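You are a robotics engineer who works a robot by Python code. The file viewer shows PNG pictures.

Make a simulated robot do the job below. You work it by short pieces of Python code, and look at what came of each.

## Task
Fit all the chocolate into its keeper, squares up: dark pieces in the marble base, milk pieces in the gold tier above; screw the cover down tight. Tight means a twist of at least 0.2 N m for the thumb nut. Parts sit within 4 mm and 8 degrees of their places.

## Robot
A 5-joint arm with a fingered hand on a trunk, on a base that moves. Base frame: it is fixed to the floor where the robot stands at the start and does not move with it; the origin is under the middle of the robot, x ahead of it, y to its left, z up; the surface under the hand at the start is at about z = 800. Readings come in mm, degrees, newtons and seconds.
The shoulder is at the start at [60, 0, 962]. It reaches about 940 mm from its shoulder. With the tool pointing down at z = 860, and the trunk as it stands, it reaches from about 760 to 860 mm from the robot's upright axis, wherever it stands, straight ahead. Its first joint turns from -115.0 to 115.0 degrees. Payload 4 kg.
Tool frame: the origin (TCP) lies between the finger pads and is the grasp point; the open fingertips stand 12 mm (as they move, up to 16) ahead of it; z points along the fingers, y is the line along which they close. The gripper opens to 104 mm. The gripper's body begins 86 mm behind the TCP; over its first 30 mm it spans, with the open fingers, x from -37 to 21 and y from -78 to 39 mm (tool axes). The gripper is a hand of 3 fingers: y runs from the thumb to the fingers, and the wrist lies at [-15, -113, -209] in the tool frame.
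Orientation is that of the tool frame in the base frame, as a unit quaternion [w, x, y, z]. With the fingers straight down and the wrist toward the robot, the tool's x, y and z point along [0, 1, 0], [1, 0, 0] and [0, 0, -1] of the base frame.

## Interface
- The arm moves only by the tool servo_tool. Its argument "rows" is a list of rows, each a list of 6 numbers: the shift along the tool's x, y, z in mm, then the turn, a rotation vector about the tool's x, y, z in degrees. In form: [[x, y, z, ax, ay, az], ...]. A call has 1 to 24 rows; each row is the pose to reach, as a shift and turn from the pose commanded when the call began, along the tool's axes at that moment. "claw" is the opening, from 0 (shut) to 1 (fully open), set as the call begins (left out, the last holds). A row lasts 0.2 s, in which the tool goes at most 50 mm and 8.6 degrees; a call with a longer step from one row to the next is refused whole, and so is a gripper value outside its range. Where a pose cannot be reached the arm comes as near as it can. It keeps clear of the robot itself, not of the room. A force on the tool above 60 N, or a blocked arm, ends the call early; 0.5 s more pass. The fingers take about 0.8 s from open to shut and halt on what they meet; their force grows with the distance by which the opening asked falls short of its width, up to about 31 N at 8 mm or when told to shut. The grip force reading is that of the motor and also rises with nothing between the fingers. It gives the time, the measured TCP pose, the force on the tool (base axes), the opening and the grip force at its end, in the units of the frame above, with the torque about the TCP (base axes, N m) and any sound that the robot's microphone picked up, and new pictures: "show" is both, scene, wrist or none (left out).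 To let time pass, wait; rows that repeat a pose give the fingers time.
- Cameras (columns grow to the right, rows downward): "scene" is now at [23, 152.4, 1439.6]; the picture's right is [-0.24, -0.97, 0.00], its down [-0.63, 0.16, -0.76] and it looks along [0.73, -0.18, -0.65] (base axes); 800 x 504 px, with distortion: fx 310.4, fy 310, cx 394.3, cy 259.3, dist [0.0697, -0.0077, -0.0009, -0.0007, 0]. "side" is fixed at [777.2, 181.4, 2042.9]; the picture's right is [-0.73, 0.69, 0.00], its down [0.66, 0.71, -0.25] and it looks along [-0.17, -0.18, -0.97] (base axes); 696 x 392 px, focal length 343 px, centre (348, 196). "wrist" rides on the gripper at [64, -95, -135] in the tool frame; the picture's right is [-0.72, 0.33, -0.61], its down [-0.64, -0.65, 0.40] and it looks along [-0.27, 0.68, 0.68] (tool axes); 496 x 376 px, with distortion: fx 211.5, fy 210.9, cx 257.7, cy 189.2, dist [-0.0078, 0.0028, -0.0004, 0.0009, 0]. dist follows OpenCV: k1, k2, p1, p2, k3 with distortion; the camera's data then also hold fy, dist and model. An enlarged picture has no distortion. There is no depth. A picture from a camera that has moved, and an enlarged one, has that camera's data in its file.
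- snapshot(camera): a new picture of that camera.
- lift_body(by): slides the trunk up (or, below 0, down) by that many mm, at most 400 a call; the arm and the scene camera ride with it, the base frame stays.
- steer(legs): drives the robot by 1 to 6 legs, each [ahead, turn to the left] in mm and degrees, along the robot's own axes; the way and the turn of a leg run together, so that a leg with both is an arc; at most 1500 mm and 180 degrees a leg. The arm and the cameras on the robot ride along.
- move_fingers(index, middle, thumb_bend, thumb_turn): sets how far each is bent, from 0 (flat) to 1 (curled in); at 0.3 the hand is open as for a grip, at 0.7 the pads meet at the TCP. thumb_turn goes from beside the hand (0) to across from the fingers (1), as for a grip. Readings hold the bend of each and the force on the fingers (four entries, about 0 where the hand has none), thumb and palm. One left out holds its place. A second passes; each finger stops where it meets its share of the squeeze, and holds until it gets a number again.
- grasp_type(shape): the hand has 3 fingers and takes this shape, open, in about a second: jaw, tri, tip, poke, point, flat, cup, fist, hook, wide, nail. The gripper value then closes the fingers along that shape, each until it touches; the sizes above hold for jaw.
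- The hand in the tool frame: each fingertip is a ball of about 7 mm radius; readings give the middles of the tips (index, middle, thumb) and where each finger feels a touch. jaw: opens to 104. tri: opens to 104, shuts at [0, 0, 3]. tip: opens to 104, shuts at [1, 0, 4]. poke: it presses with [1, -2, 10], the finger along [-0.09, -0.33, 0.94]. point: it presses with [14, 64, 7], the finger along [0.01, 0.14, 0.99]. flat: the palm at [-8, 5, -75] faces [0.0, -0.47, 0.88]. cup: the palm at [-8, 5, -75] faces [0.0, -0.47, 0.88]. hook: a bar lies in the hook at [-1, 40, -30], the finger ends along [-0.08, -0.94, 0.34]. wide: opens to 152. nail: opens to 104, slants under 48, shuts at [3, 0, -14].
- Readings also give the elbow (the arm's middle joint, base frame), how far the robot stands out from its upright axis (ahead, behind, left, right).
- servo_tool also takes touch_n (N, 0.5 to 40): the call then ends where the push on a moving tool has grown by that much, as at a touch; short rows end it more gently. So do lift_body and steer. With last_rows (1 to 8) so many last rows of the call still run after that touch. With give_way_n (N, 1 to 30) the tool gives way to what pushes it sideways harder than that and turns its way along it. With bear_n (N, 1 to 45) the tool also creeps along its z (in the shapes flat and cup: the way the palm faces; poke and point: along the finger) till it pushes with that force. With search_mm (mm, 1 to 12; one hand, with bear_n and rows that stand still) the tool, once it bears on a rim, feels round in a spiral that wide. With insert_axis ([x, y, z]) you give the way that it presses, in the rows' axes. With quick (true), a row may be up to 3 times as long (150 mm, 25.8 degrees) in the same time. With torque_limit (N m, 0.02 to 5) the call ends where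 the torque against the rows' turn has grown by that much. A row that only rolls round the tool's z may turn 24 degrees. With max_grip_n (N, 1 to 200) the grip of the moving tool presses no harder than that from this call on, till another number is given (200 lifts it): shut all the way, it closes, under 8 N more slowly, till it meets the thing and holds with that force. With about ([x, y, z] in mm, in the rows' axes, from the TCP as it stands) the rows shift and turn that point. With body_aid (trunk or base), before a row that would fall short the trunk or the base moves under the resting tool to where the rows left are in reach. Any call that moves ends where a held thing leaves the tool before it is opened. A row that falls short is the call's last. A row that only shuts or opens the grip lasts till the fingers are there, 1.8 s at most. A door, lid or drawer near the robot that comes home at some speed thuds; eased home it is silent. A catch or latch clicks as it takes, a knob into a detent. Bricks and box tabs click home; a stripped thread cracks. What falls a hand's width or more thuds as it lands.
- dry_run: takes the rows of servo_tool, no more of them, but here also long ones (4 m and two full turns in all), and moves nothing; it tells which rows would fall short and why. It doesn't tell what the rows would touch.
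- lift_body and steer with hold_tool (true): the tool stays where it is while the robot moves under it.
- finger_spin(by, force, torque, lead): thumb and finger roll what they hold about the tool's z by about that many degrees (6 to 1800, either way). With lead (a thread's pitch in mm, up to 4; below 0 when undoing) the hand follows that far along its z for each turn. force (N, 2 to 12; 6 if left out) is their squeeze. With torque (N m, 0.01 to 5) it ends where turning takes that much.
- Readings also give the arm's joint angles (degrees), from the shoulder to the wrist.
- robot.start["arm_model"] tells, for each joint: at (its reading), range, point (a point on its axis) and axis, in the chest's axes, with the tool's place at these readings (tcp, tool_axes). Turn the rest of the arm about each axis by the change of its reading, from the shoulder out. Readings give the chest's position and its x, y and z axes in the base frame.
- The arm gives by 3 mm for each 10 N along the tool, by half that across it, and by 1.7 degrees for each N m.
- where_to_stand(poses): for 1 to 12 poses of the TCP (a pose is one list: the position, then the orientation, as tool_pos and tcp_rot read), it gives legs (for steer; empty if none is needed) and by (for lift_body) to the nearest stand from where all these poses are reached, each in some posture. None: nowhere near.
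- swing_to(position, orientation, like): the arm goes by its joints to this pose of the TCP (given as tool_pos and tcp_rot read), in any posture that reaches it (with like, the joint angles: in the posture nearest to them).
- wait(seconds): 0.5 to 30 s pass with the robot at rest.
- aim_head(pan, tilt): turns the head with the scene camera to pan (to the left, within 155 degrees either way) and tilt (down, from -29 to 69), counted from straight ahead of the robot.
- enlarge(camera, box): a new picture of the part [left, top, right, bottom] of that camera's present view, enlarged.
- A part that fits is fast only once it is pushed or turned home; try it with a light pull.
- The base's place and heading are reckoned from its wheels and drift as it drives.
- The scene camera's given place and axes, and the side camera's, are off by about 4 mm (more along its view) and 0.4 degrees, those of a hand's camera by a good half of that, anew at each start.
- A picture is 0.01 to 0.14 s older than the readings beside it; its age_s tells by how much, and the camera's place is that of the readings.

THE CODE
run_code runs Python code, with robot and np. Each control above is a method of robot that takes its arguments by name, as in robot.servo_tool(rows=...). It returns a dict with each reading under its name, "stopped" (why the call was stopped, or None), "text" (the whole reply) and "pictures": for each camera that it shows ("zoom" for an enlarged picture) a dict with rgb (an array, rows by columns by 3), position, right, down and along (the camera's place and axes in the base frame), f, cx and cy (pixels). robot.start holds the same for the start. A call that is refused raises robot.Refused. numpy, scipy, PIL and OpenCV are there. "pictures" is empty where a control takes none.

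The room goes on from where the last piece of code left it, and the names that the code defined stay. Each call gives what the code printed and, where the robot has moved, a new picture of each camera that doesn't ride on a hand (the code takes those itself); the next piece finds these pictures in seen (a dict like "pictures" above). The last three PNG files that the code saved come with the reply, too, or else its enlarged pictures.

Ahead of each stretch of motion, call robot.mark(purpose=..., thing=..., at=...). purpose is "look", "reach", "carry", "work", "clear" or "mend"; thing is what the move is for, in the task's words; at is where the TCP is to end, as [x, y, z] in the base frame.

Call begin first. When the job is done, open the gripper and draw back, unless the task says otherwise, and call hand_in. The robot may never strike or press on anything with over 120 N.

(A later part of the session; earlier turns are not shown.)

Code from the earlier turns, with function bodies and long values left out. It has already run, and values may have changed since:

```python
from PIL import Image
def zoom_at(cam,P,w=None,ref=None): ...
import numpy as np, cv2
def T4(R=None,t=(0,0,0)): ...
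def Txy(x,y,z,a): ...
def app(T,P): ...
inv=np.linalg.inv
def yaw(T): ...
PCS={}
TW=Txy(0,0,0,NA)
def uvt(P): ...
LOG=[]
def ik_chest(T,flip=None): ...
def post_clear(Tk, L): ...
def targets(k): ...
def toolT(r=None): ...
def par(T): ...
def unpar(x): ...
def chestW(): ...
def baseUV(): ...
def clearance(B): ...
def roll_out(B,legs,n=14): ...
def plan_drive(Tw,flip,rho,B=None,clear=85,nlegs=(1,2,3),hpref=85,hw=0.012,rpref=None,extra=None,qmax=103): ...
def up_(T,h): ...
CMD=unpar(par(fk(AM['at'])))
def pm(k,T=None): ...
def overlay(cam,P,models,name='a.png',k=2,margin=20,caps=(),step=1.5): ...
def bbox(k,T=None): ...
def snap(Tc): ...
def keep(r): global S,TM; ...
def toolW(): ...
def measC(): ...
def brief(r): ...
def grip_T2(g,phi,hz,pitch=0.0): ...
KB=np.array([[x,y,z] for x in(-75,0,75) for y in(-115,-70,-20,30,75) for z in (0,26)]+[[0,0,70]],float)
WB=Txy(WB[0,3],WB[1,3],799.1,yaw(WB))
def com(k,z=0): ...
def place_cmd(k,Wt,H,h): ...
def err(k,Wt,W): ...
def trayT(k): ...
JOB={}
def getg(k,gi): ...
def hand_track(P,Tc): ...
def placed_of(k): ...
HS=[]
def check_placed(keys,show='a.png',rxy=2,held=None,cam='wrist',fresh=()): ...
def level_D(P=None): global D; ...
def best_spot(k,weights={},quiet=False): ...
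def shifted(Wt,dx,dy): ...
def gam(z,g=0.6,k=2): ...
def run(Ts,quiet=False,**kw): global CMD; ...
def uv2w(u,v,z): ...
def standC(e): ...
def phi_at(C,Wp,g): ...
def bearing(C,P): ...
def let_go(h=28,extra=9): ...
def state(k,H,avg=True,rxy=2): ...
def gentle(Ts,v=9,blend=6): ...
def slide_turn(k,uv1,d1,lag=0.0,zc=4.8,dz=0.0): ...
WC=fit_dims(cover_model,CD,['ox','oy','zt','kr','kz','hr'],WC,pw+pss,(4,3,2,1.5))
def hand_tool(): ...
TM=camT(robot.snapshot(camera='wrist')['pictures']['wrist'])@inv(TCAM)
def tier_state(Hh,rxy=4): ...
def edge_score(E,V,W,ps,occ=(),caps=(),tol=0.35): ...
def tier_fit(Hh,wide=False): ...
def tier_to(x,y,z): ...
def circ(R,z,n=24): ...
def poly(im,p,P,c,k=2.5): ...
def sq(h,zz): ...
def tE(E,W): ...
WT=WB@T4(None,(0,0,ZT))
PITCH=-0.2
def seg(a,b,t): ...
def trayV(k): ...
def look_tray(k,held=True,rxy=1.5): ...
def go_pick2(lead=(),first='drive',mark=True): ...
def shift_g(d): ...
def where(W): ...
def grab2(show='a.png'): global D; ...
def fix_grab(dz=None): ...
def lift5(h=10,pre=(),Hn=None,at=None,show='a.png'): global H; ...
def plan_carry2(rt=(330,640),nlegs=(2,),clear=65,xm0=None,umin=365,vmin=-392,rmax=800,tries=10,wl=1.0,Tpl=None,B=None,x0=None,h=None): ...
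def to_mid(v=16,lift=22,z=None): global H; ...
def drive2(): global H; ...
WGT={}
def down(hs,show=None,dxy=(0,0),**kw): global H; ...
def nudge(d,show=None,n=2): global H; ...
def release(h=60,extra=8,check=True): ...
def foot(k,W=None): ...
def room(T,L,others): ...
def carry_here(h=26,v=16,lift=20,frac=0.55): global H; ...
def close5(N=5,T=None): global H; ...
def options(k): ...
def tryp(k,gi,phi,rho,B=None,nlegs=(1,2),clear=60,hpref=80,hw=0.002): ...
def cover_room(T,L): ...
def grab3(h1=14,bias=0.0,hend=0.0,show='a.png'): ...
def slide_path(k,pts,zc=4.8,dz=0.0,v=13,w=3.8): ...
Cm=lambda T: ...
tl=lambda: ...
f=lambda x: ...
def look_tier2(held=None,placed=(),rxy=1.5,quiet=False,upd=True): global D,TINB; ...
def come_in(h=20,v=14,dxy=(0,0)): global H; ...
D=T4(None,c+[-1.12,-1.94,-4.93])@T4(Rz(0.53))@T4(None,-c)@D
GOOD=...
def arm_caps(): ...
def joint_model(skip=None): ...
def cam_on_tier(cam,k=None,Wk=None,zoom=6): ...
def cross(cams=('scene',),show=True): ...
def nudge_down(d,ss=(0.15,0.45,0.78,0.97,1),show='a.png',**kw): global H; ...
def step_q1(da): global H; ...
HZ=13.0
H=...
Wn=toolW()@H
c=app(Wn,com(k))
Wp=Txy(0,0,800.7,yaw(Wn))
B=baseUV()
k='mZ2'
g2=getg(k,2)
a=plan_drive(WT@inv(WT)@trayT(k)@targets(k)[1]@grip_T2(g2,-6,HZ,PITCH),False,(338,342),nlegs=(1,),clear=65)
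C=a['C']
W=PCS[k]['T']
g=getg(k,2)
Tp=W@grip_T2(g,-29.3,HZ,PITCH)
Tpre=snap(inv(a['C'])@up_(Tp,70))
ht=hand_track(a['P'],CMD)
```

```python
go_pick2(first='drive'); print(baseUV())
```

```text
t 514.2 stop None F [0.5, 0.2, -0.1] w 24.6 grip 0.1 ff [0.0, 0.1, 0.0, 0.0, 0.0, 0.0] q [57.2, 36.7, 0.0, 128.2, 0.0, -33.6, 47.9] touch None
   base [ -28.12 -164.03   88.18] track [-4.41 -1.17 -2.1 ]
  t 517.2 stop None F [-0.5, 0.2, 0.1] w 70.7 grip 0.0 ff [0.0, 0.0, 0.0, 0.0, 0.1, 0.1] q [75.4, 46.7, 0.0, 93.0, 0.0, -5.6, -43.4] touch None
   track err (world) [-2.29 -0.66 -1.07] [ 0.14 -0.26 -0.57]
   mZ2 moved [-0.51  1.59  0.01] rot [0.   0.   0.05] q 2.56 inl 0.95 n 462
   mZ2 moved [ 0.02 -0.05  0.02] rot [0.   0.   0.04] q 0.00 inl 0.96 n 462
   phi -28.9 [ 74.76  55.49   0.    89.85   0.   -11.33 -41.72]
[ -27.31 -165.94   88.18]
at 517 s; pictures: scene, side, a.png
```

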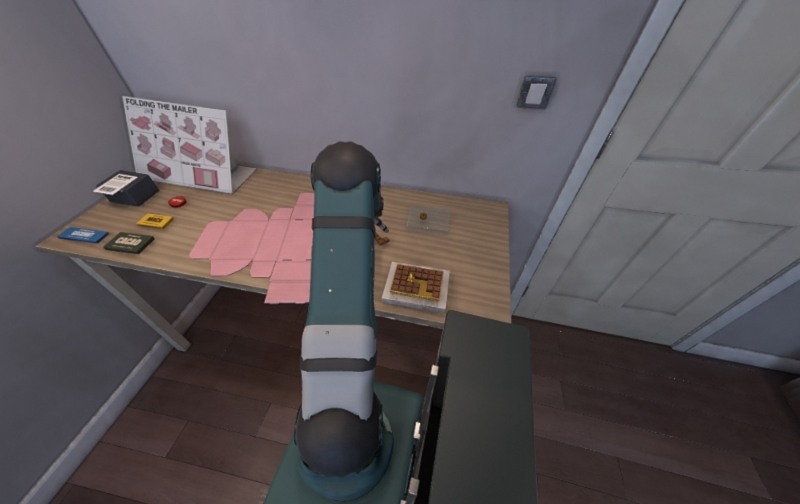

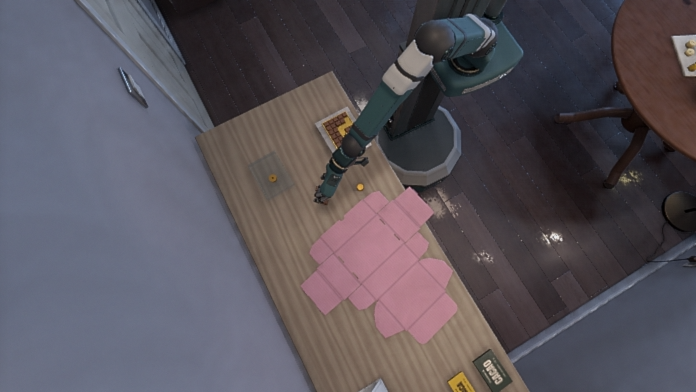

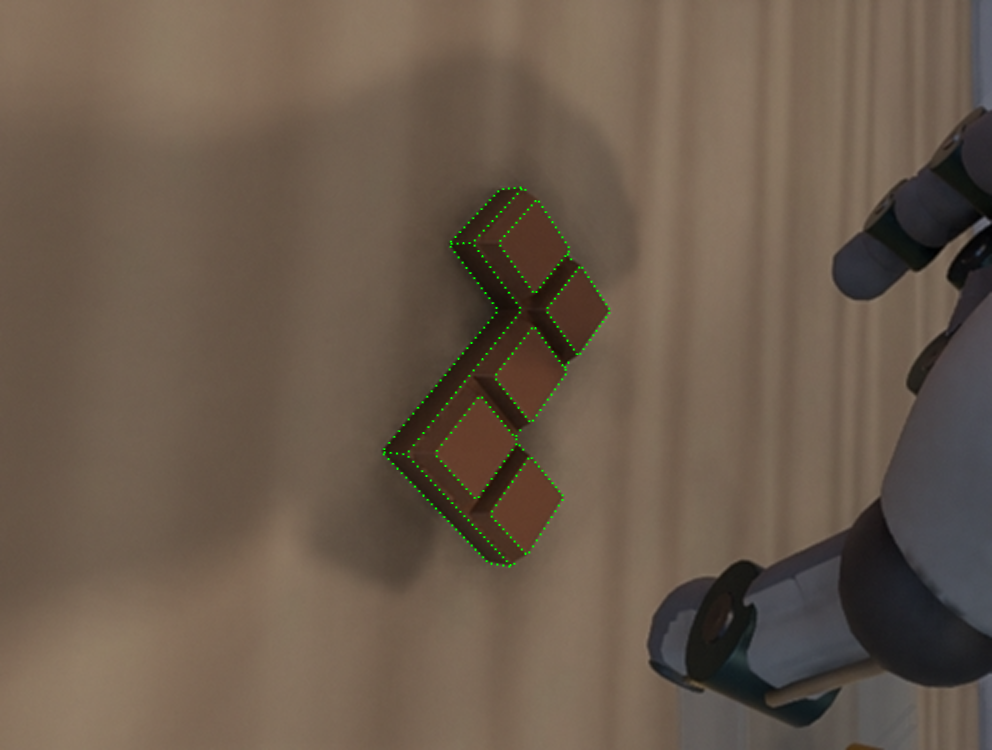

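```python
e=grab3(h1=14); brief(S)
```

```text
mZ2 moved [ 1.74  0.65 -0.66] rot [ 0.    0.   -0.14] q 1.97 inl 0.94 n 404
   tcp off (along, across, up) [ 0.28 -1.06 13.7 ] rot [-0.02 -0.04  0.08] F [-1.0, 0.8, -0.1]
   mZ2 moved [ 0.69  0.26 -0.11] rot [0. 0. 0.] q 1.99 inl 0.89 n 390
   tcp off (along, across, up) [-0.39  0.1   2.47] rot [-0.07  0.06  0.02] F [0.1, 0.3, -0.2]
   mZ2 moved [-2.16 -0.21  0.05] rot [ 0.    0.   -0.09] q 2.31 inl 0.88 n 386
   tcp off (along, across, up) [ 0.54 -0.59  0.16] rot [-0.13 -0.04  0.01] F [0.1, -0.2, 0.0]
None [0.1, 0.0, 0.0, 0.1, 0.0, 0.0]
  t 520.8 stop None F [0.1, -0.2, 0.0] w 70.7 grip 0.0 ff [0.1, 0.0, 0.0, 0.1, 0.0, 0.0] q [74.9, 55.4, 0.0, 90.1, 0.0, -11.4, -42.3] touch None
at 521 s; pictures: scene, side, a.png
```

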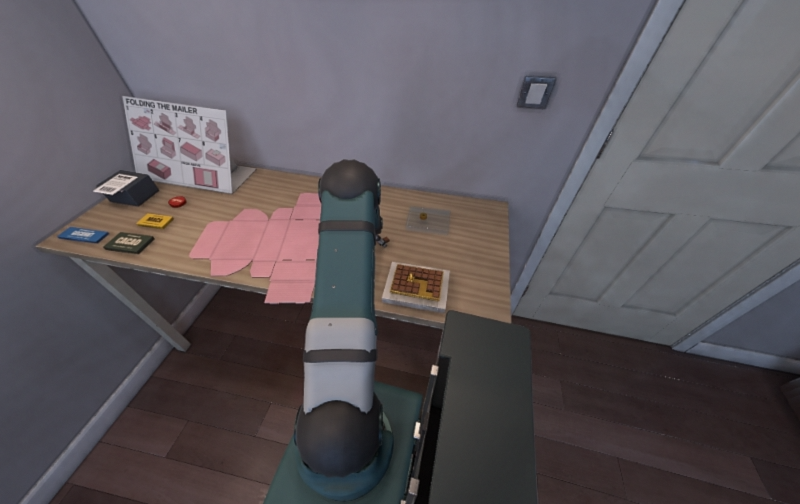

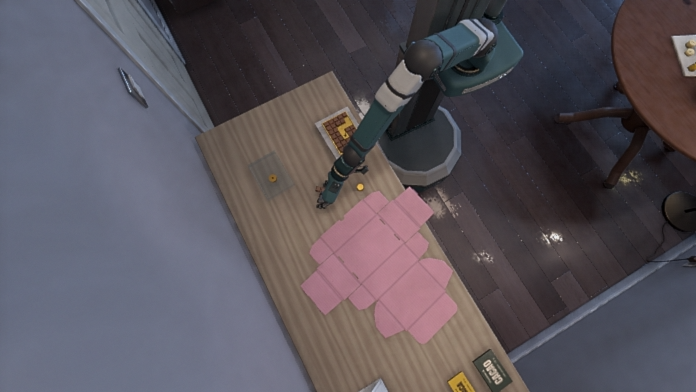

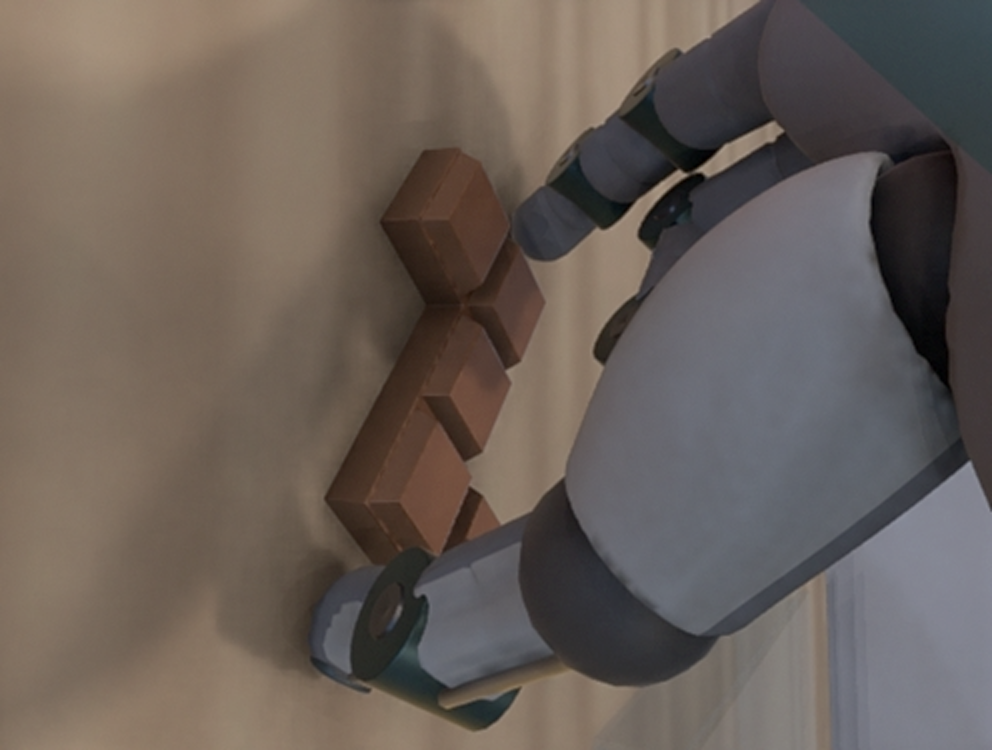

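```python
ok=close5(T=snap(up_(CMD,-0.3))); print(ok)
Image.fromarray(gam(zoom_at('wrist',(inv(D)@toolW())[:3,3],200),0.8)).save('a.png')
```

```text
t 522.5 stop None F [0.6, 0.23, 1.41] w 54.9 grip 5.6 ff [4.6, 0.1, 0.0, 0.0, 4.4, 0.0] q [74.9, 55.4, 0.0, 90.4, 0.0, -11.6, -42.3] touch [[-0.8, 29.7, 5.1], None, [0.4, -28.4, 4.9]]
   track err (world) [-0.36 -1.37 -1.15] [ 0.08 -0.39 -0.26]
   t 522.5 com in tool [1.79 1.12 6.07] (free [1.83 1.03 5.97] ) rot [-0.12  0.16  0.58] z 800.0 inl 0.91/499 w 54.9 F 5.6 4.6 4.4
   tcp over piece bottom 13.2
True
at 523 s; pictures: scene, side, a.png
```

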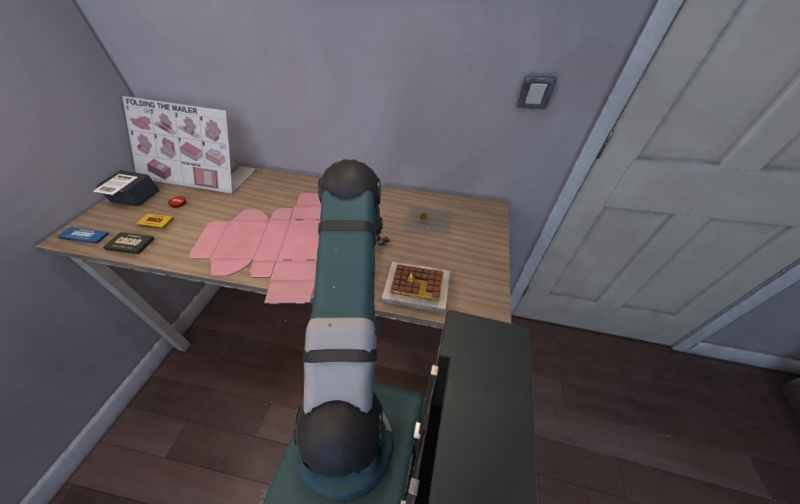

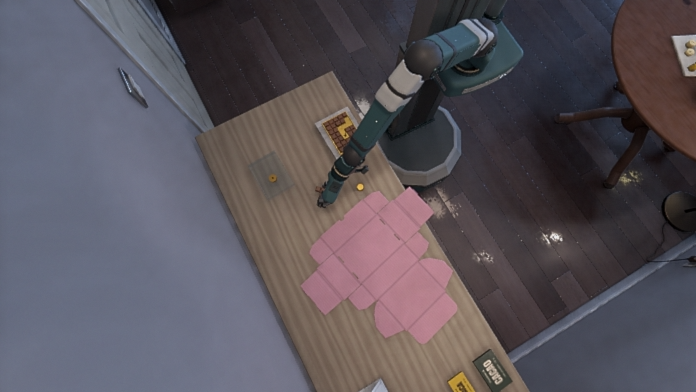

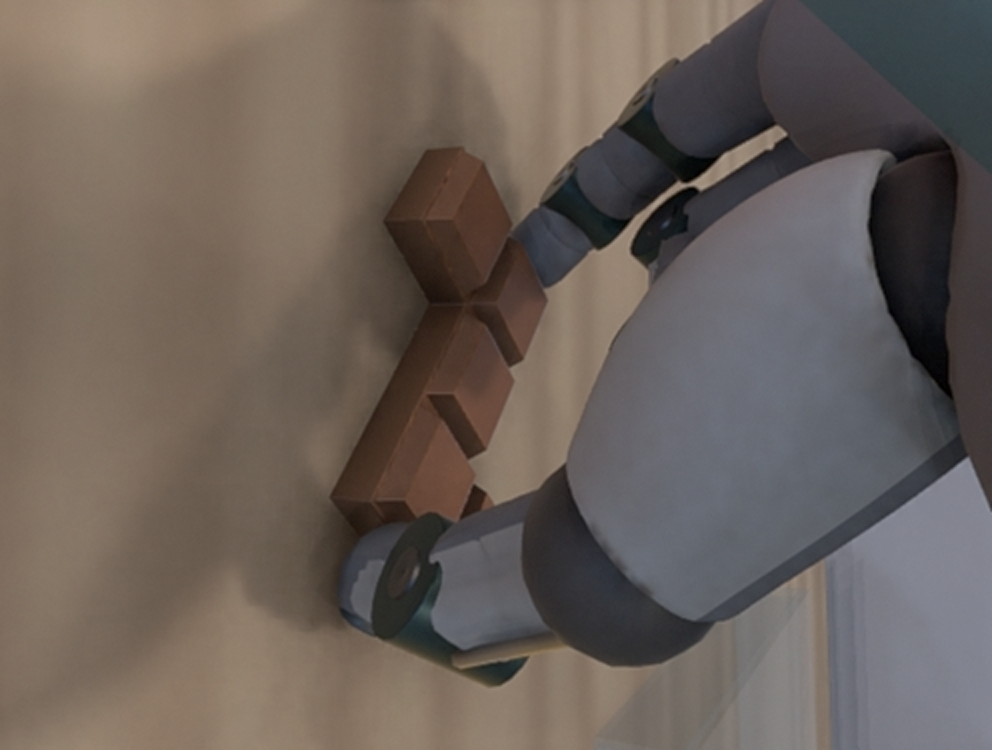

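```python
k='mZ2'; JOB['Wt']=best_spot(k,WGT)
for d1 in (20,22,23,24,26):
    Ts,Hn,Wf=slide_turn(k,(612,8),d1); print(d1,len(Ts),'lean needed %.2f'%place_cmd(k,JOB['Wt'],Hn,11)[1],yaw(inv(TW)@Wf),'tcp over %.1f'%inv(Hn)[2,3])
print(post_clear(inv(WB)@up_(JOB['Wt'],10)@inv(Hn),g['L']+8))
```

```text
spot [ 0.01 -0.28] -0.65 gaps {None: 0.67, 'mZ1': 0.22, 'mS1': 0.28, 'mP': 1.2, 'mS2': 0.48} least later 0.22
20 7 lean needed 3.69 -68.527181804388 tcp over 13.7
22 8 lean needed 1.71 -71.24525887654082 tcp over 13.7
23 8 lean needed 0.73 -72.62228668776528 tcp over 13.7
24 8 lean needed -0.26 -74.0090527031787 tcp over 13.8
26 9 lean needed -2.23 -76.8046041130581 tcp over 13.8
34.07172041061346
at 523 s; pictures: none, as the robot has not moved
```

```python
Ts,Hn,Wf=slide_turn(k,(615,12),23.7,dz=-0.3)
lift5(10,pre=Ts,Hn=Hn); brief(S); print('lean needed',place_cmd(k,JOB['Wt'],H,11)[1])
```

```text
t 525.0 com in tool [2.89 0.31 8.08] (free [2.72 0.67 8.55] ) rot [-0.26  0.51 -0.3 ] z 808.0 inl 0.92/503 w 51.4 F 4.8 4.2 4.2
   tcp over piece bottom 15.3 [[0.5, 28.6, 5.4], None, [-0.6, -29.7, 5.4]] tilt [-0.28  0.53]
  t 525.0 stop None F [-0.9, -0.5, 0.0] w 51.4 grip 4.8 ff [4.2, 0.1, 0.0, 0.0, 4.2, 0.0] q [78.8, 52.0, 0.0, 90.9, 0.0, -0.5, -8.6] touch [[0.5, 28.6, 5.4], None, [-0.6, -29.7, 5.4]]
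lean needed 0.25649820191968126
at 525 s; pictures: scene, side, a.png
```

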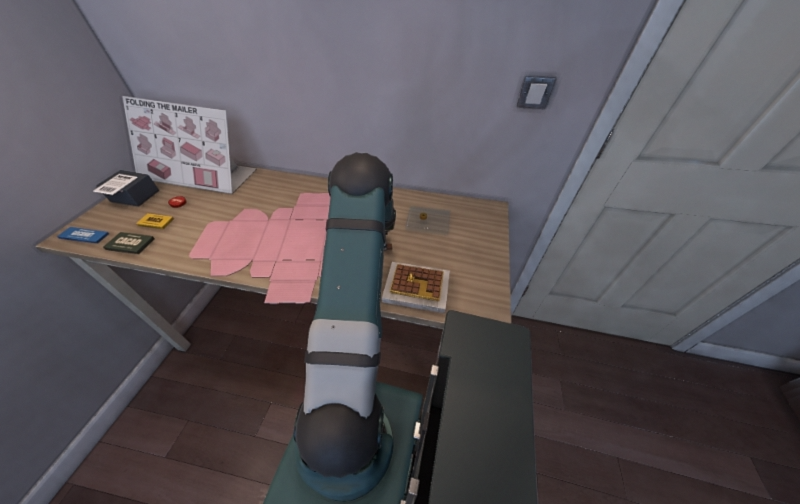

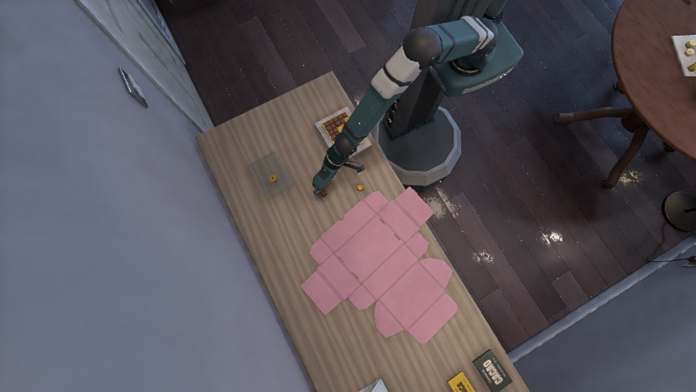

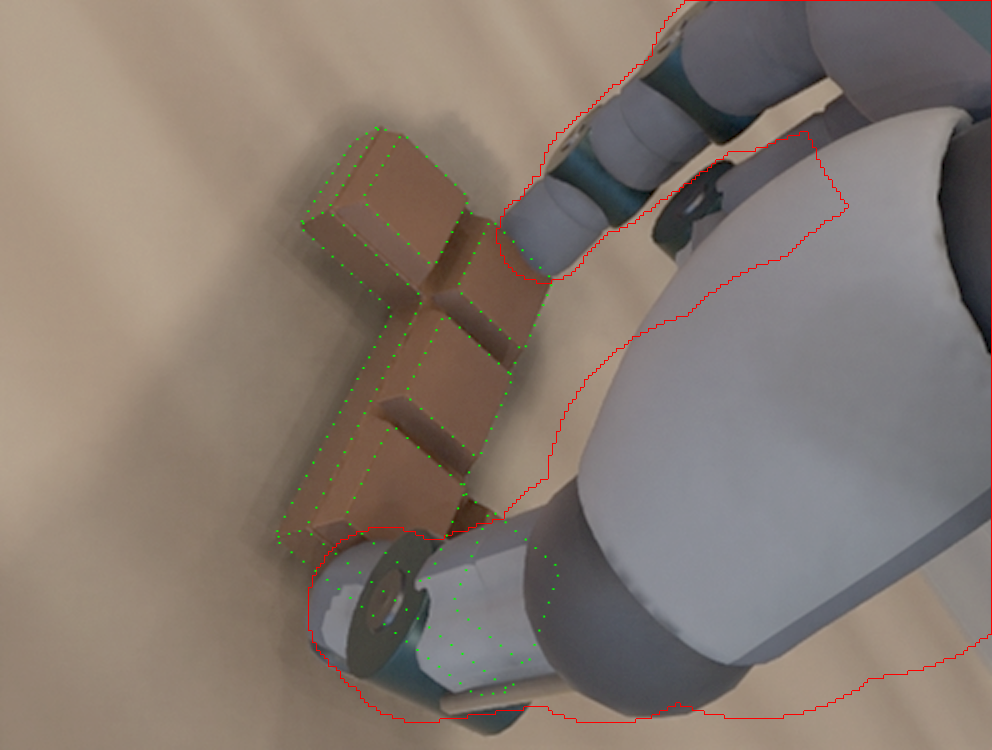

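```python
last=None
for r in LOG:
    w=r.get('width'); 
    if w and 47<w<58 and r['finger_force']>1.5:
        t=r['time_s']
        if last is None or t-last>15: print('---')
        last=t; print(t,w,r['finger_force'],r['finger forces'][0],r['finger forces'][4],round(r['tool_pos'][2],1),end=' | ')
```

```text
---
86.8 55.6 3.0 2.5 3.4 811.9 | 87.8 56.3 2.2 2.0 2.1 821.6 | 93.5 56.4 1.9 2.0 1.9 893.2 | 99.0 55.9 1.9 1.9 1.7 892.4 | 100.8 55.9 2.3 1.9 1.7 845.9 | 102.0 55.9 1.9 1.8 1.7 840.4 | 103.4 55.9 1.8 1.8 1.9 838.7 | 113.9 55.7 3.1 2.3 3.6 810.8 | 114.9 55.2 2.1 2.3 2.4 822.7 | 119.1 55.2 1.9 2.1 2.0 892.7 | 122.2 55.2 1.9 2.0 1.9 893.4 | 123.6 55.2 2.0 2.1 2.0 845.7 | 124.9 54.9 2.0 4.4 2.2 838.4 | ---
152.9 56.1 3.1 2.2 2.8 811.2 | 153.8 55.9 1.7 2.1 2.0 821.5 | 159.6 56.2 2.4 1.7 1.5 930.7 | 161.0 56.2 2.8 1.8 1.5 932.1 | ---
185.2 57.5 3.3 2.2 2.0 812.8 | 186.3 56.1 1.7 1.9 1.8 820.4 | 188.2 56.2 2.2 1.7 1.5 849.0 | 189.9 56.2 2.0 2.1 2.0 848.3 | 192.7 56.2 2.1 1.7 1.7 823.8 | 194.6 56.2 2.7 1.9 2.1 812.7 | 197.2 56.3 2.2 2.1 2.0 812.8 | ---
327.9 54.1 5.0 4.5 5.0 813.2 | 329.0 53.9 5.5 4.1 4.1 827.5 | 332.2 53.9 5.5 4.1 3.9 895.7 | 338.3 53.8 5.5 4.0 4.0 894.1 | 340.0 53.8 4.7 3.9 3.9 860.8 | 341.2 53.8 5.0 4.0 3.9 855.6 | 342.4 54.7 4.8 4.3 4.4 849.8 | 351.5 57.6 4.9 1.6 1.8 811.5 | 352.4 54.7 5.5 4.2 4.0 821.1 | 356.5 53.9 5.2 4.7 4.3 865.0 | 358.0 53.8 5.1 4.2 3.9 864.8 | 359.2 54.4 5.1 4.2 4.0 865.4 | 360.6 54.4 4.9 4.3 4.0 854.5 | 362.2 53.9 4.6 5.5 4.1 850.5 | 362.9 53.9 5.0 4.8 3.8 850.5 | 363.9 53.8 5.4 3.9 4.2 851.3 | ---
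412.4 55.4 5.1 4.0 3.9 812.7 | 415.6 54.0 5.0 4.6 4.4 813.9 | ---
431.9 54.6 4.7 4.2 4.5 811.8 | 433.0 54.3 4.9 4.1 3.9 821.5 | 435.4 54.6 5.1 4.1 3.8 893.2 | 441.5 54.5 4.6 4.0 3.8 894.1 | 444.0 54.5 4.9 4.0 3.7 862.0 | 445.2 54.5 5.1 4.0 3.8 854.9 | 446.6 54.5 5.2 4.0 3.6 847.2 | 447.3 54.5 5.1 4.5 4.1 846.6 | ---
522.5 54.9 5.6 4.6 4.4 813.0 | 525.0 51.4 4.8 4.2 4.2 822.5 |
at 525 s; pictures: none, as the robot has not moved
```

```python
for r in LOG:
    w=r.get('width'); 
    if w and 47<w<58 and r['finger_force']>4 : print(r['time_s'],w,r['touch'],r['fingertips'][0],r['fingertips'][2])
print(pm('mZ2')[1][:2])
```

```text
327.9 54.1 [[-0.3, 28.7, 4.8], None, [-0.1, -32.3, 5.3]] [0.7, 32.8, 4.5] [0.4, -37.4, 3.2]
329.0 53.9 [[0.2, 28.3, 4.6], None, [0.9, -32.3, 4.1]] [0.7, 32.8, 4.5] [0.4, -37.4, 3.2]
332.2 53.9 [[-0.6, 28.2, 4.9], None, [0.7, -32.2, 5.5]] [0.7, 32.8, 4.5] [0.4, -37.4, 3.2]
338.3 53.8 [[-0.2, 27.7, 5.5], None, [0.6, -32.4, 5.1]] [0.1, 32.0, 3.2] [0.4, -37.4, 3.2]
340.0 53.8 [[0.2, 27.7, 5.8], None, [0.7, -31.9, 5.0]] [0.1, 32.0, 3.2] [0.4, -37.4, 3.2]
341.2 53.8 [[0.2, 27.3, 5.6], None, [1.2, -31.5, 5.1]] [0.1, 32.0, 3.2] [0.4, -37.4, 3.2]
342.4 54.7 [[0.2, 28.3, 5.1], None, [0.0, -31.6, 5.1]] [0.1, 32.0, 3.2] [0.4, -37.4, 3.2]
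351.5 57.6 [[0.7, 33.2, 8.5], None, [1.0, -36.7, 8.0]] [-0.5, 33.8, 4.5] [-1.4, -37.4, 2.5]
352.4 54.7 [[0.4, 28.0, 4.7], None, [1.0, -31.4, 5.0]] [0.6, 33.1, 3.6] [0.3, -37.2, 3.3]
356.5 53.9 [[0.4, 27.8, 3.8], None, [0.4, -32.3, 4.8]] [0.2, 32.2, 3.4] [-0.1, -37.7, 3.0]
358.0 53.8 [[-0.1, 28.1, 5.3], None, [2.1, -30.9, 5.4]] [-0.4, 33.2, 4.0] [0.8, -37.4, 3.2]
359.2 54.4 [[-0.1, 28.0, 4.9], None, [1.7, -31.2, 4.9]] [-0.4, 33.2, 4.0] [-0.6, -36.5, 3.2]
360.6 54.4 [[0.1, 28.3, 4.3], None, [1.4, -31.3, 5.5]] [-0.4, 33.2, 4.0] [-0.6, -36.5, 3.2]
362.2 53.9 [[0.8, 28.3, 4.7], None, [0.0, -31.6, 5.4]] [0.8, 31.9, 3.9] [-0.7, -37.2, 3.5]
362.9 53.9 [[1.4, 27.7, 5.3], None, [0.3, -31.0, 4.8]] [0.5, 33.1, 3.5] [-0.7, -37.2, 3.5]
363.9 53.8 [[0.2, 28.7, 4.6], None, [0.2, -31.7, 4.6]] [0.3, 33.3, 3.9] [-0.7, -37.2, 3.5]
412.4 55.4 [[1.2, 27.6, 4.3], None, [0.6, -30.9, 5.3]] [-0.2, 32.6, 3.7] [-0.3, -36.9, 3.1]
415.6 54.0 [[-0.1, 27.4, 5.0], None, [0.8, -30.1, 3.1]] [-0.2, 32.6, 3.7] [1.1, -36.8, 4.3]
431.9 54.6 [[0.1, 31.0, 4.6], None, [1.5, -31.2, 5.9]] [-0.5, 35.1, 4.3] [-0.4, -34.9, 2.8]
433.0 54.3 [[0.4, 29.3, 3.7], None, [0.7, -30.3, 3.7]] [-0.5, 35.1, 4.3] [-0.4, -34.9, 2.8]
435.4 54.6 [[1.4, 29.5, 4.2], None, [0.8, -28.2, 5.5]] [-0.5, 35.1, 4.3] [-0.4, -34.9, 2.8]
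441.5 54.5 [[1.1, 29.4, 4.0], None, [1.2, -29.3, 5.8]] [-0.5, 35.1, 4.3] [-0.4, -34.9, 2.8]
444.0 54.5 [[0.8, 30.0, 4.5], None, [1.0, -29.5, 5.7]] [-0.5, 35.1, 4.3] [-0.4, -34.9, 2.8]
445.2 54.5 [[0.2, 29.4, 3.9], None, [1.8, -28.6, 5.4]] [-0.5, 35.1, 4.3] [-0.4, -34.9, 2.8]
446.6 54.5 [[0.9, 29.7, 3.7], None, [0.9, -29.1, 4.9]] [-0.5, 35.1, 4.3] [-0.4, -34.9, 2.8]
447.3 54.5 [[0.7, 31.0, 4.7], None, [-0.5, -29.0, 4.5]] [-0.5, 35.1, 4.3] [-0.4, -34.9, 2.8]
522.5 54.9 [[-0.8, 29.7, 5.1], None, [0.4, -28.4, 4.9]] [-0.2, 35.3, 3.6] [-1.0, -35.4, 3.3]
525.0 51.4 [[0.5, 28.6, 5.4], None, [-0.6, -29.7, 5.4]] [0.2, 33.1, 4.6] [0.4, -33.9, 3.1]
[(array([[ 0.95,  0.  ,  0.32],
       [-0.95,  0.  ,  0.32],
       [ 0.  ,  0.95,  0.32],
       [ 0.  , -0.95,  0.32],
       [ 0.  ,  0.  ,  1.  ],
       [ 0.  ,  0.  , -1.  ]]), array([10.87, 10.87, 10.87, 10.87, 11.66, -7.3 ])), (array([[ 1.,  0.,  0.],
       [-1.,  0.,  0.],
       [ 0.,  1.,  0.],
       [ 0., -1.,  0.],
       [ 0.,  0.,  1.],
       [ 0.,  0., -1.]]), array([9.61, 9.61, 9.61, 9.61, 7.3 , 0.  ]))]
at 525 s; pictures: none, as the robot has not moved
```

```python
Wk=toolW()@H
P=app(TM,[0,33,4]); z=zoom_at('wrist',P,45); Image.fromarray(gam(z,0.7)).save('a.png')
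for t in (S['fingertips'][0],S['fingertips'][2]): print(app(inv(H),t))
z=zoom_at('scene',TM[:3,3],50); Image.fromarray(gam(z,0.7)).save('b.png')
z=zoom_at('side',toolW()[:3,3],40); Image.fromarray(gam(z,0.7)).save('c.png')
```

```text
[-17.47  52.74  11.06]
[-18.23 -14.27  11.87]
at 525 s; pictures: a.png, b.png, c.png
```

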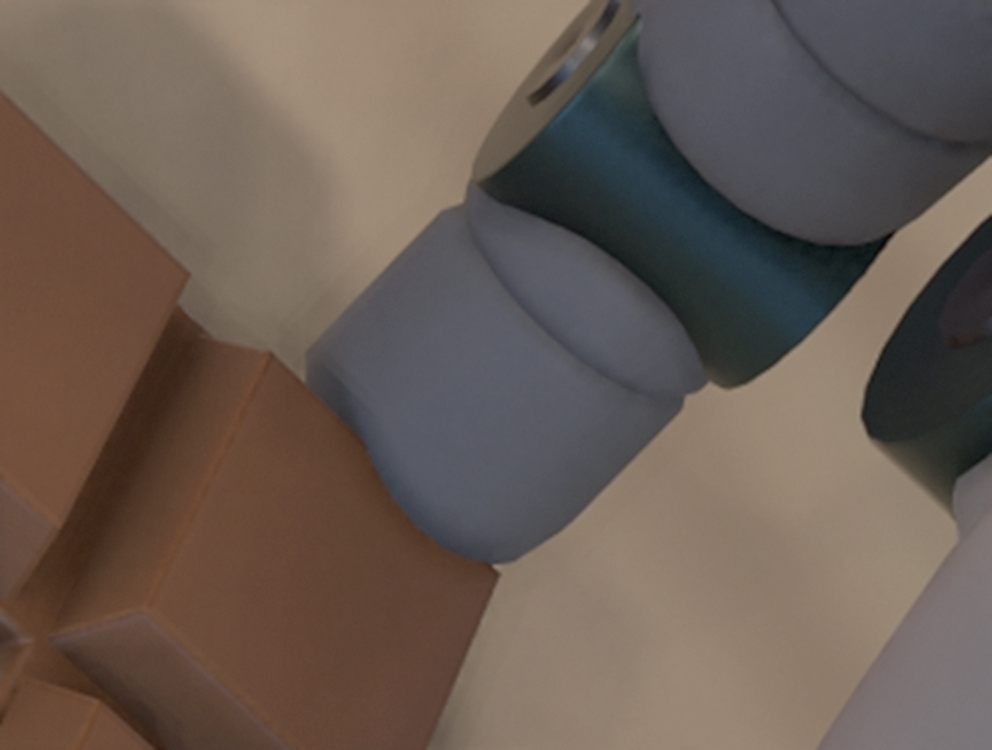

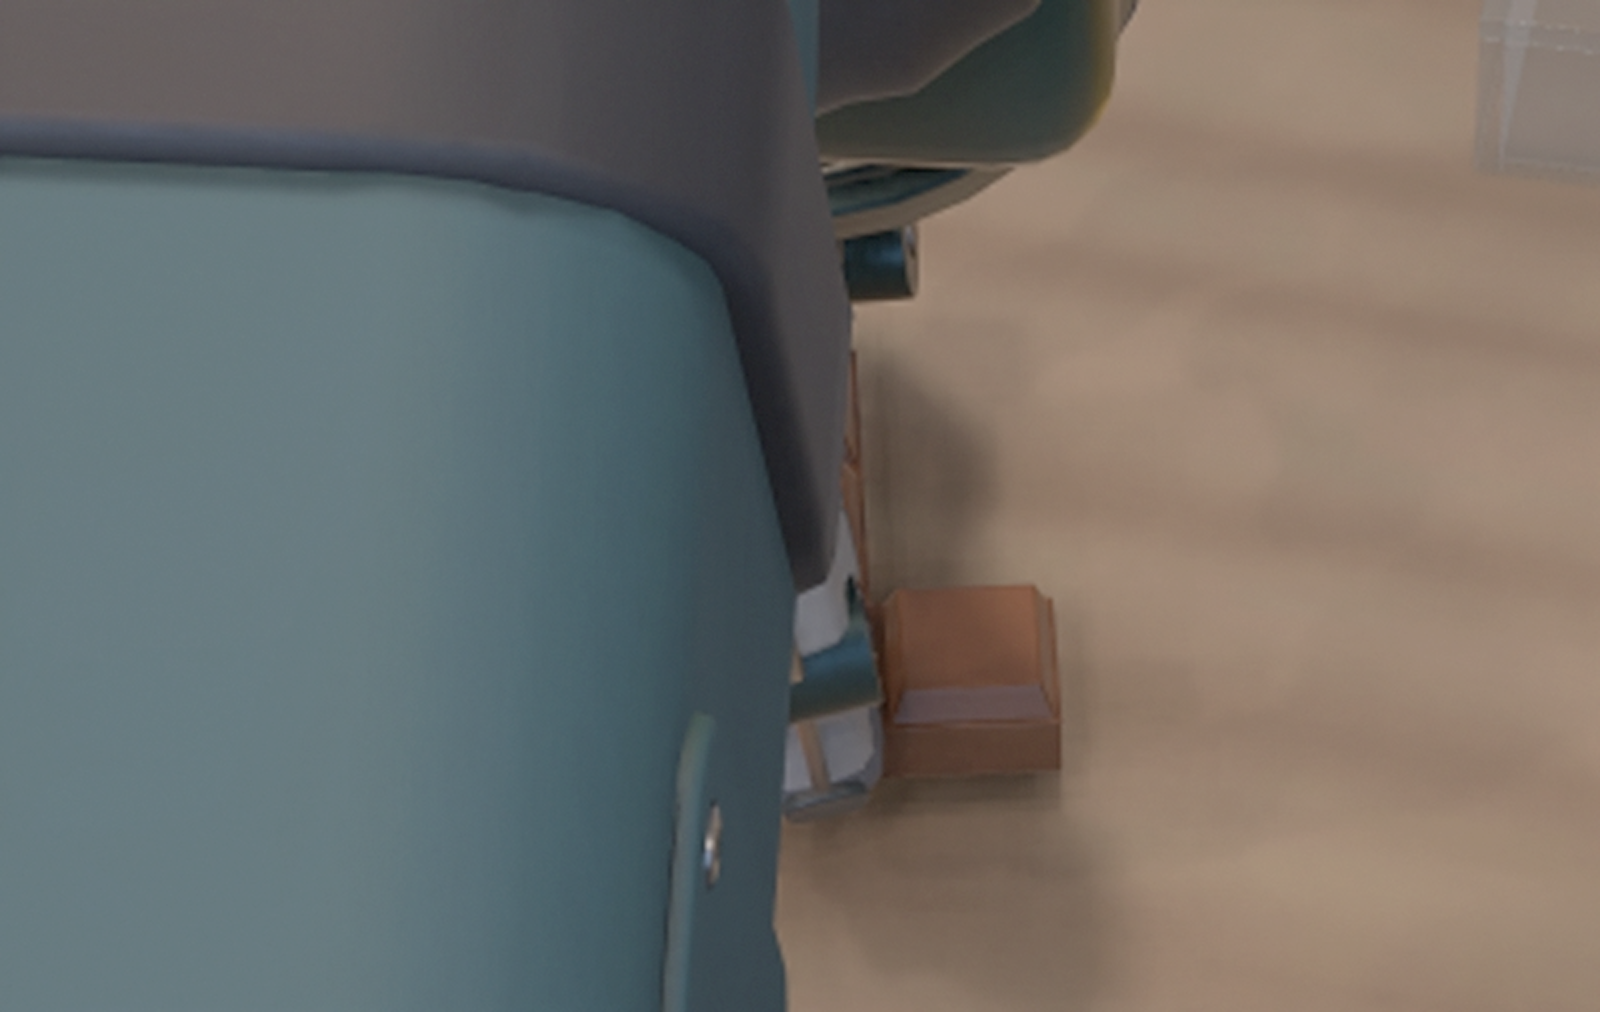

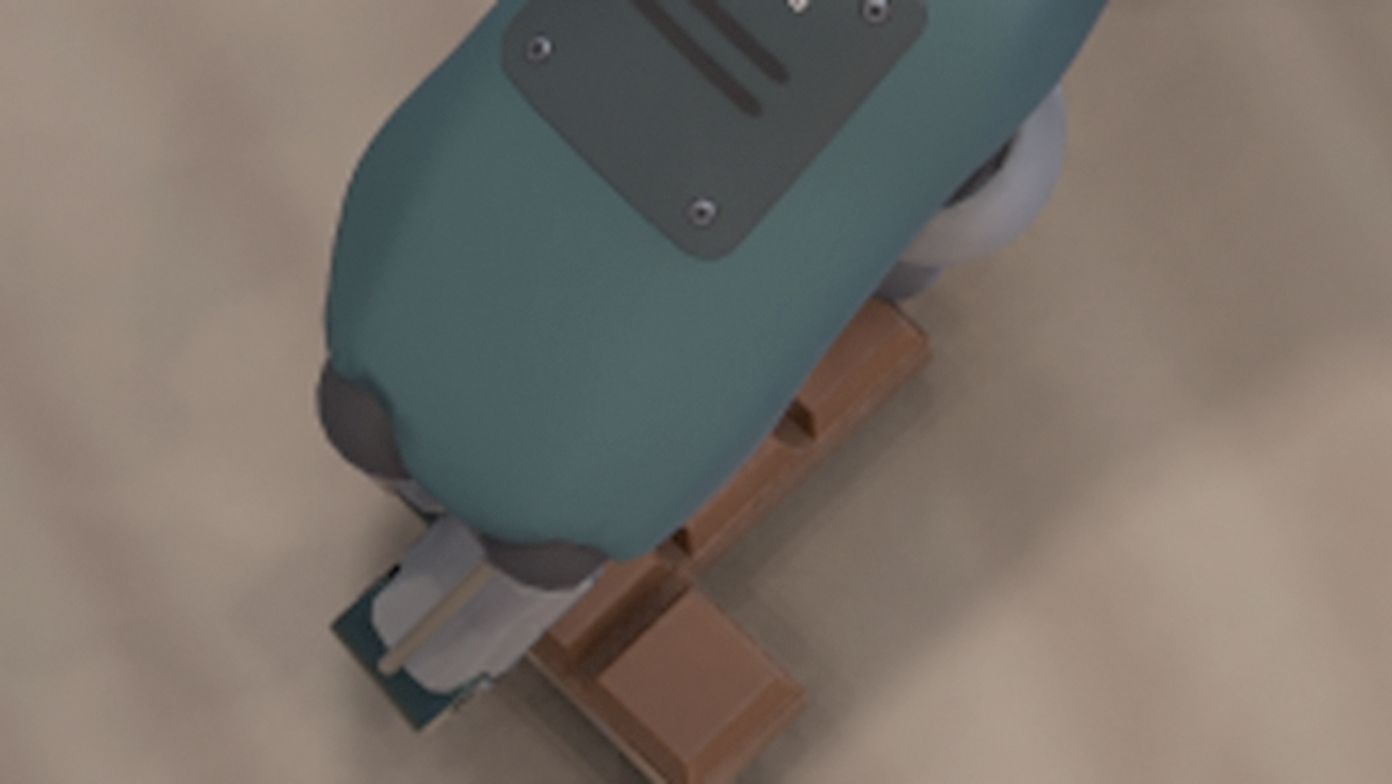

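```python
H0=H.copy(); z0=zoom_at('wrist',app(TM,[0,10,8]),90)
r=keep(robot.wait(seconds=1.0)); brief(r); HS.clear(); H=state(k,H); print(inv(H0)[2,3],inv(H)[2,3],S['fingertips'])
z1=zoom_at('wrist',app(TM,[0,10,8]),90)
Image.fromarray(np.clip(128+4*(z1['rgb'].astype(int)-z0['rgb'].astype(int)),0,255).astype(np.uint8)).save('a.png')
```

```text
t 526.0 stop None F [-0.13, 0.02, -0.35] w 51.4 grip 4.7 ff [4.0, 0.1, 0.0, 0.0, 4.2, 0.0] q [78.8, 52.0, 0.0, 90.8, 0.0, -0.5, -8.6] touch [[1.0, 29.0, 4.8], None, [-0.1, -29.2, 5.3]]
   t 526.0 com in tool [2.86 0.41 8.23] (free [2.75 0.63 8.52] ) rot [ 0.13 -0.01  0.03] z 807.9 inl 0.93/503 w 51.4 F 4.7 4.0 4.2
15.3283481475618 15.472723759149119 [[0.2, 33.1, 4.6], [-8.4, -3.1, -57.3], [0.4, -33.9, 3.1]]
at 526 s; pictures: scene, side, a.png
```

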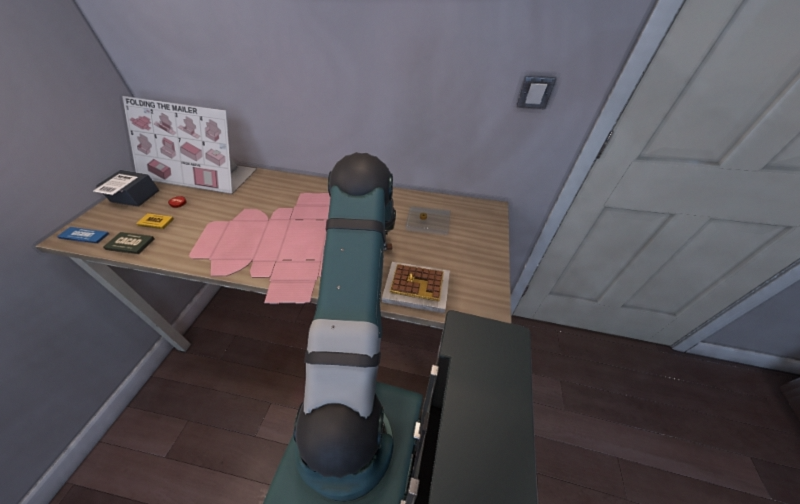

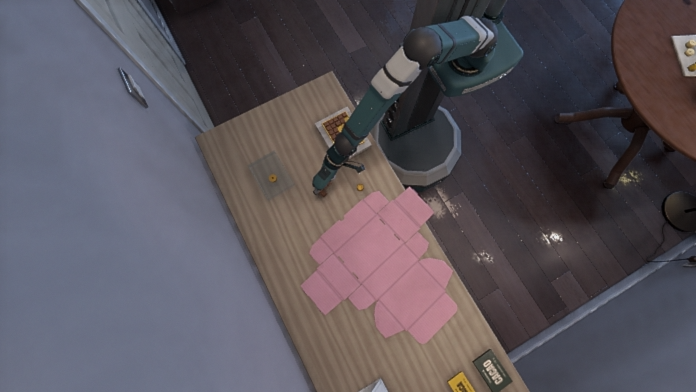

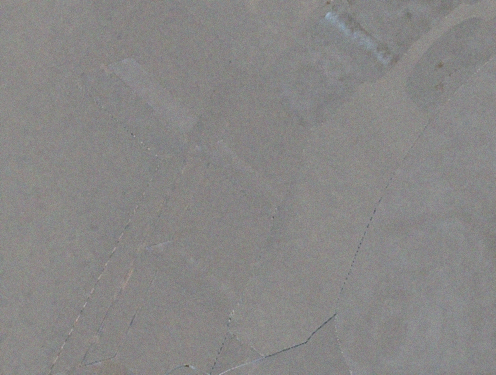

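```python
level_D(toolW()[:3,3]); JOB['Wt']=best_spot(k,WGT); T2,a_=place_cmd(k,shifted(JOB['Wt'],0,-6),H,28); print(a_)
x0=par(CMD); x2=par(T2); print(x0,x2)
x1=x0+(x2-x0)*0.06; x1[2]=x0[2]+22; x1[1]=x0[1]+(x2[1]-x0[1])*0.2
xm=x0+(x2-x0)*0.45; xm[1]=x0[1]+(x2[1]-x0[1])*0.93; xm[2]=x2[2]+4
Ts=gentle([CMD,unpar(x1),unpar(xm),T2],15,blend=40)
off=T4(None,measC()[:3,3]-CMD[:3,3]); Pp=np.vstack([[c[0]*20+sx*9.6,c[1]*20+sy*9.6,0] for c in PCS[k]['cells'] for sx in(-1,0,1) for sy in(-1,0,1)])
for T in Ts:
    Tk=inv(WB)@chestW()@off@T; P=app(Tk@H,Pp); print(app(Tk@H,com(k,0)).round(0),'post: piece %.0f hand %.0f'%(np.hypot(P[:,0],P[:,1]).min(),post_clear(Tk,g['L'])),'minx %.0f'%P[:,0].min())
```

```text
spot [ 0.01 -0.28] -0.65 gaps {None: 0.67, 'mZ1': 0.22, 'mS1': 0.28, 'mP': 1.2, 'mS2': 0.48} least later 0.22
-0.23003938212145159
[ 650.47  -77.68 -288.77  142.4    -7.85] [ 457.64  -94.41 -235.49  142.29   -9.05]
[167. 117.  10.] post: piece 167 hand 147 minx 136
[167. 112.  12.] post: piece 164 hand 144 minx 135
[165. 105.  16.] post: piece 159 hand 139 minx 134
[163.  95.  21.] post: piece 153 hand 131 minx 132
[160.  82.  27.] post: piece 145 hand 122 minx 129
[155.  68.  32.] post: piece 136 hand 112 minx 124
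[150.  54.  37.] post: piece 127 hand 102 minx 119
[143.  41.  41.] post: piece 118 hand 92 minx 112
[136.  27.  44.] post: piece 109 hand 82 minx 105
[129.  14.  48.] post: piece 100 hand 73 minx 98
[121.   1.  51.] post: piece 91 hand 65 minx 91
[113. -12.  55.] post: piece 83 hand 59 minx 83
[104. -24.  59.] post: piece 76 hand 55 minx 74
[ 93. -34.  62.] post: piece 68 hand 51 minx 63
[ 80. -42.  64.] post: piece 60 hand 47 minx 50
[ 65. -46.  65.] post: piece 51 hand 43 minx 35
[ 50. -48.  65.] post: piece 43 hand 40 minx 20
[ 34. -48.  64.] post: piece 38 hand 38 minx 4
[ 19. -47.  64.] post: piece 35 hand 41 minx -11
[  5. -47.  63.] post: piece 24 hand 47 minx -25
[ -6. -47.  63.] post: piece 18 hand 48 minx -36
[-14. -46.  62.] post: piece 17 hand 44 minx -44
[-18. -46.  62.] post: piece 17 hand 42 minx -49
[-20. -46.  62.] post: piece 17 hand 41 minx -50
at 526 s; pictures: none, as the robot has not moved
```

```python
r=run(Ts); assert not r['stopped']
H=state(k,H); print('   tcp over bottom %.1f'%inv(H)[2,3]); look_tray(k,rxy=5)
check_placed(placed_of(k),show=None,rxy=0,held=(k,H))
JOB['Wt']=best_spot(k,WGT); print('   lean needed %.2f'%place_cmd(k,JOB['Wt'],H,12)[1],'err',err(k,JOB['Wt'],toolW()@H))
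overlay('wrist',app(WB,KB*[.75,.8,1]),[(*pm(kk,PCS[kk]['T']),(0,255,0)) for kk in placed_of(k)]+[(*pm(k,toolW()@H),(255,255,0))],'a.png',k=3,margin=0,step=2)
print(GOOD)
```

```text
t 531.2 stop None F [0.5, -0.1, 0.1] w 51.2 grip 4.8 ff [3.9, 0.1, 0.0, 0.0, 4.0, 0.0] q [96.0, 25.6, 0.0, 133.5, 0.0, -17.1, -9.7] touch [[0.3, 29.0, 4.2], None, [0.4, -28.0, 5.0]]
   track err (world) [ 0.47 -3.3  -0.19] [-0.19 -0.36 -0.21]
   t 531.2 com in tool [2.87 0.62 8.65] (free [2.78 0.76 8.86] ) rot [ 0.02 -0.42  0.11] z 861.8 inl 0.90/503 w 51.2 F 4.8 3.9 4.0
   tcp over bottom 15.7
   tier seen off by [ 1.14 -6.3   3.19  0.35] tilt [0.14 0.85] q 1.95 score 0.62/0.69 (5) inl 0.73 n 726 alone-joint [-1.35 -0.22  2.12  0.17]
   mS2 err [-0.11 -0.3   0.17] inl 0.44 n 269 | free [-3.62  0.28  3.7  -0.3   0.08  0.15] inl 0.56
   mT err [-0.49  0.16  0.15] inl 0.34 n 409 | free [-11.89  -0.17  12.35   2.25   3.87   0.79] inl 0.55
   mI err [ 0.23  0.16 -0.93] inl 0.65 n 156 | free [ 1.66 -0.98 -1.41 -0.37 -0.9  -0.63] inl 0.76
   mS1 err [-0.69 -0.54  0.36] inl 0.54 n 46 | free [ 1.29 -1.11 -2.55  6.14 -2.98  3.42] inl 0.58
   mZ1 err [0.25 0.26 0.62] inl 0.41 n 557 | free [ 1.2  -0.24 -1.34 -0.03 -0.66  0.56] inl 0.48
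   mP err [ 0.3   0.11 -0.75] inl 0.52 n 174 | free [ 4.3  -1.68 -3.75  0.34 -1.65 -0.38] inl 0.72
   mL err [0.02 0.15 0.65] inl 0.35 n 418 | free [ 1.82  0.45 -2.66  0.84 -2.26  0.94] inl 0.52
   spot [ 0.01 -0.28] -0.65 gaps {None: 0.67, 'mZ1': 0.22, 'mS1': 0.28, 'mP': 1.15, 'mS2': 0.48} least later 0.22
   lean needed -0.54 err [-2.73 -1.59 25.39 -0.58 -0.95 -0.39]
{'mS2': (0.06, 0.18, -0.05), 'mT': (-0.37, 0.2, 0.39), 'mI': (0.3, -0.03, -0.7), 'mS1': (-0.6, -0.35, 0), 'mZ1': (0.5, -0.08, 0.37), 'mP': (0.42, 0.12, -0.92), 'mL': (0.09, 0.1, 0.65)}
at 531 s; pictures: scene, side, a.png
```

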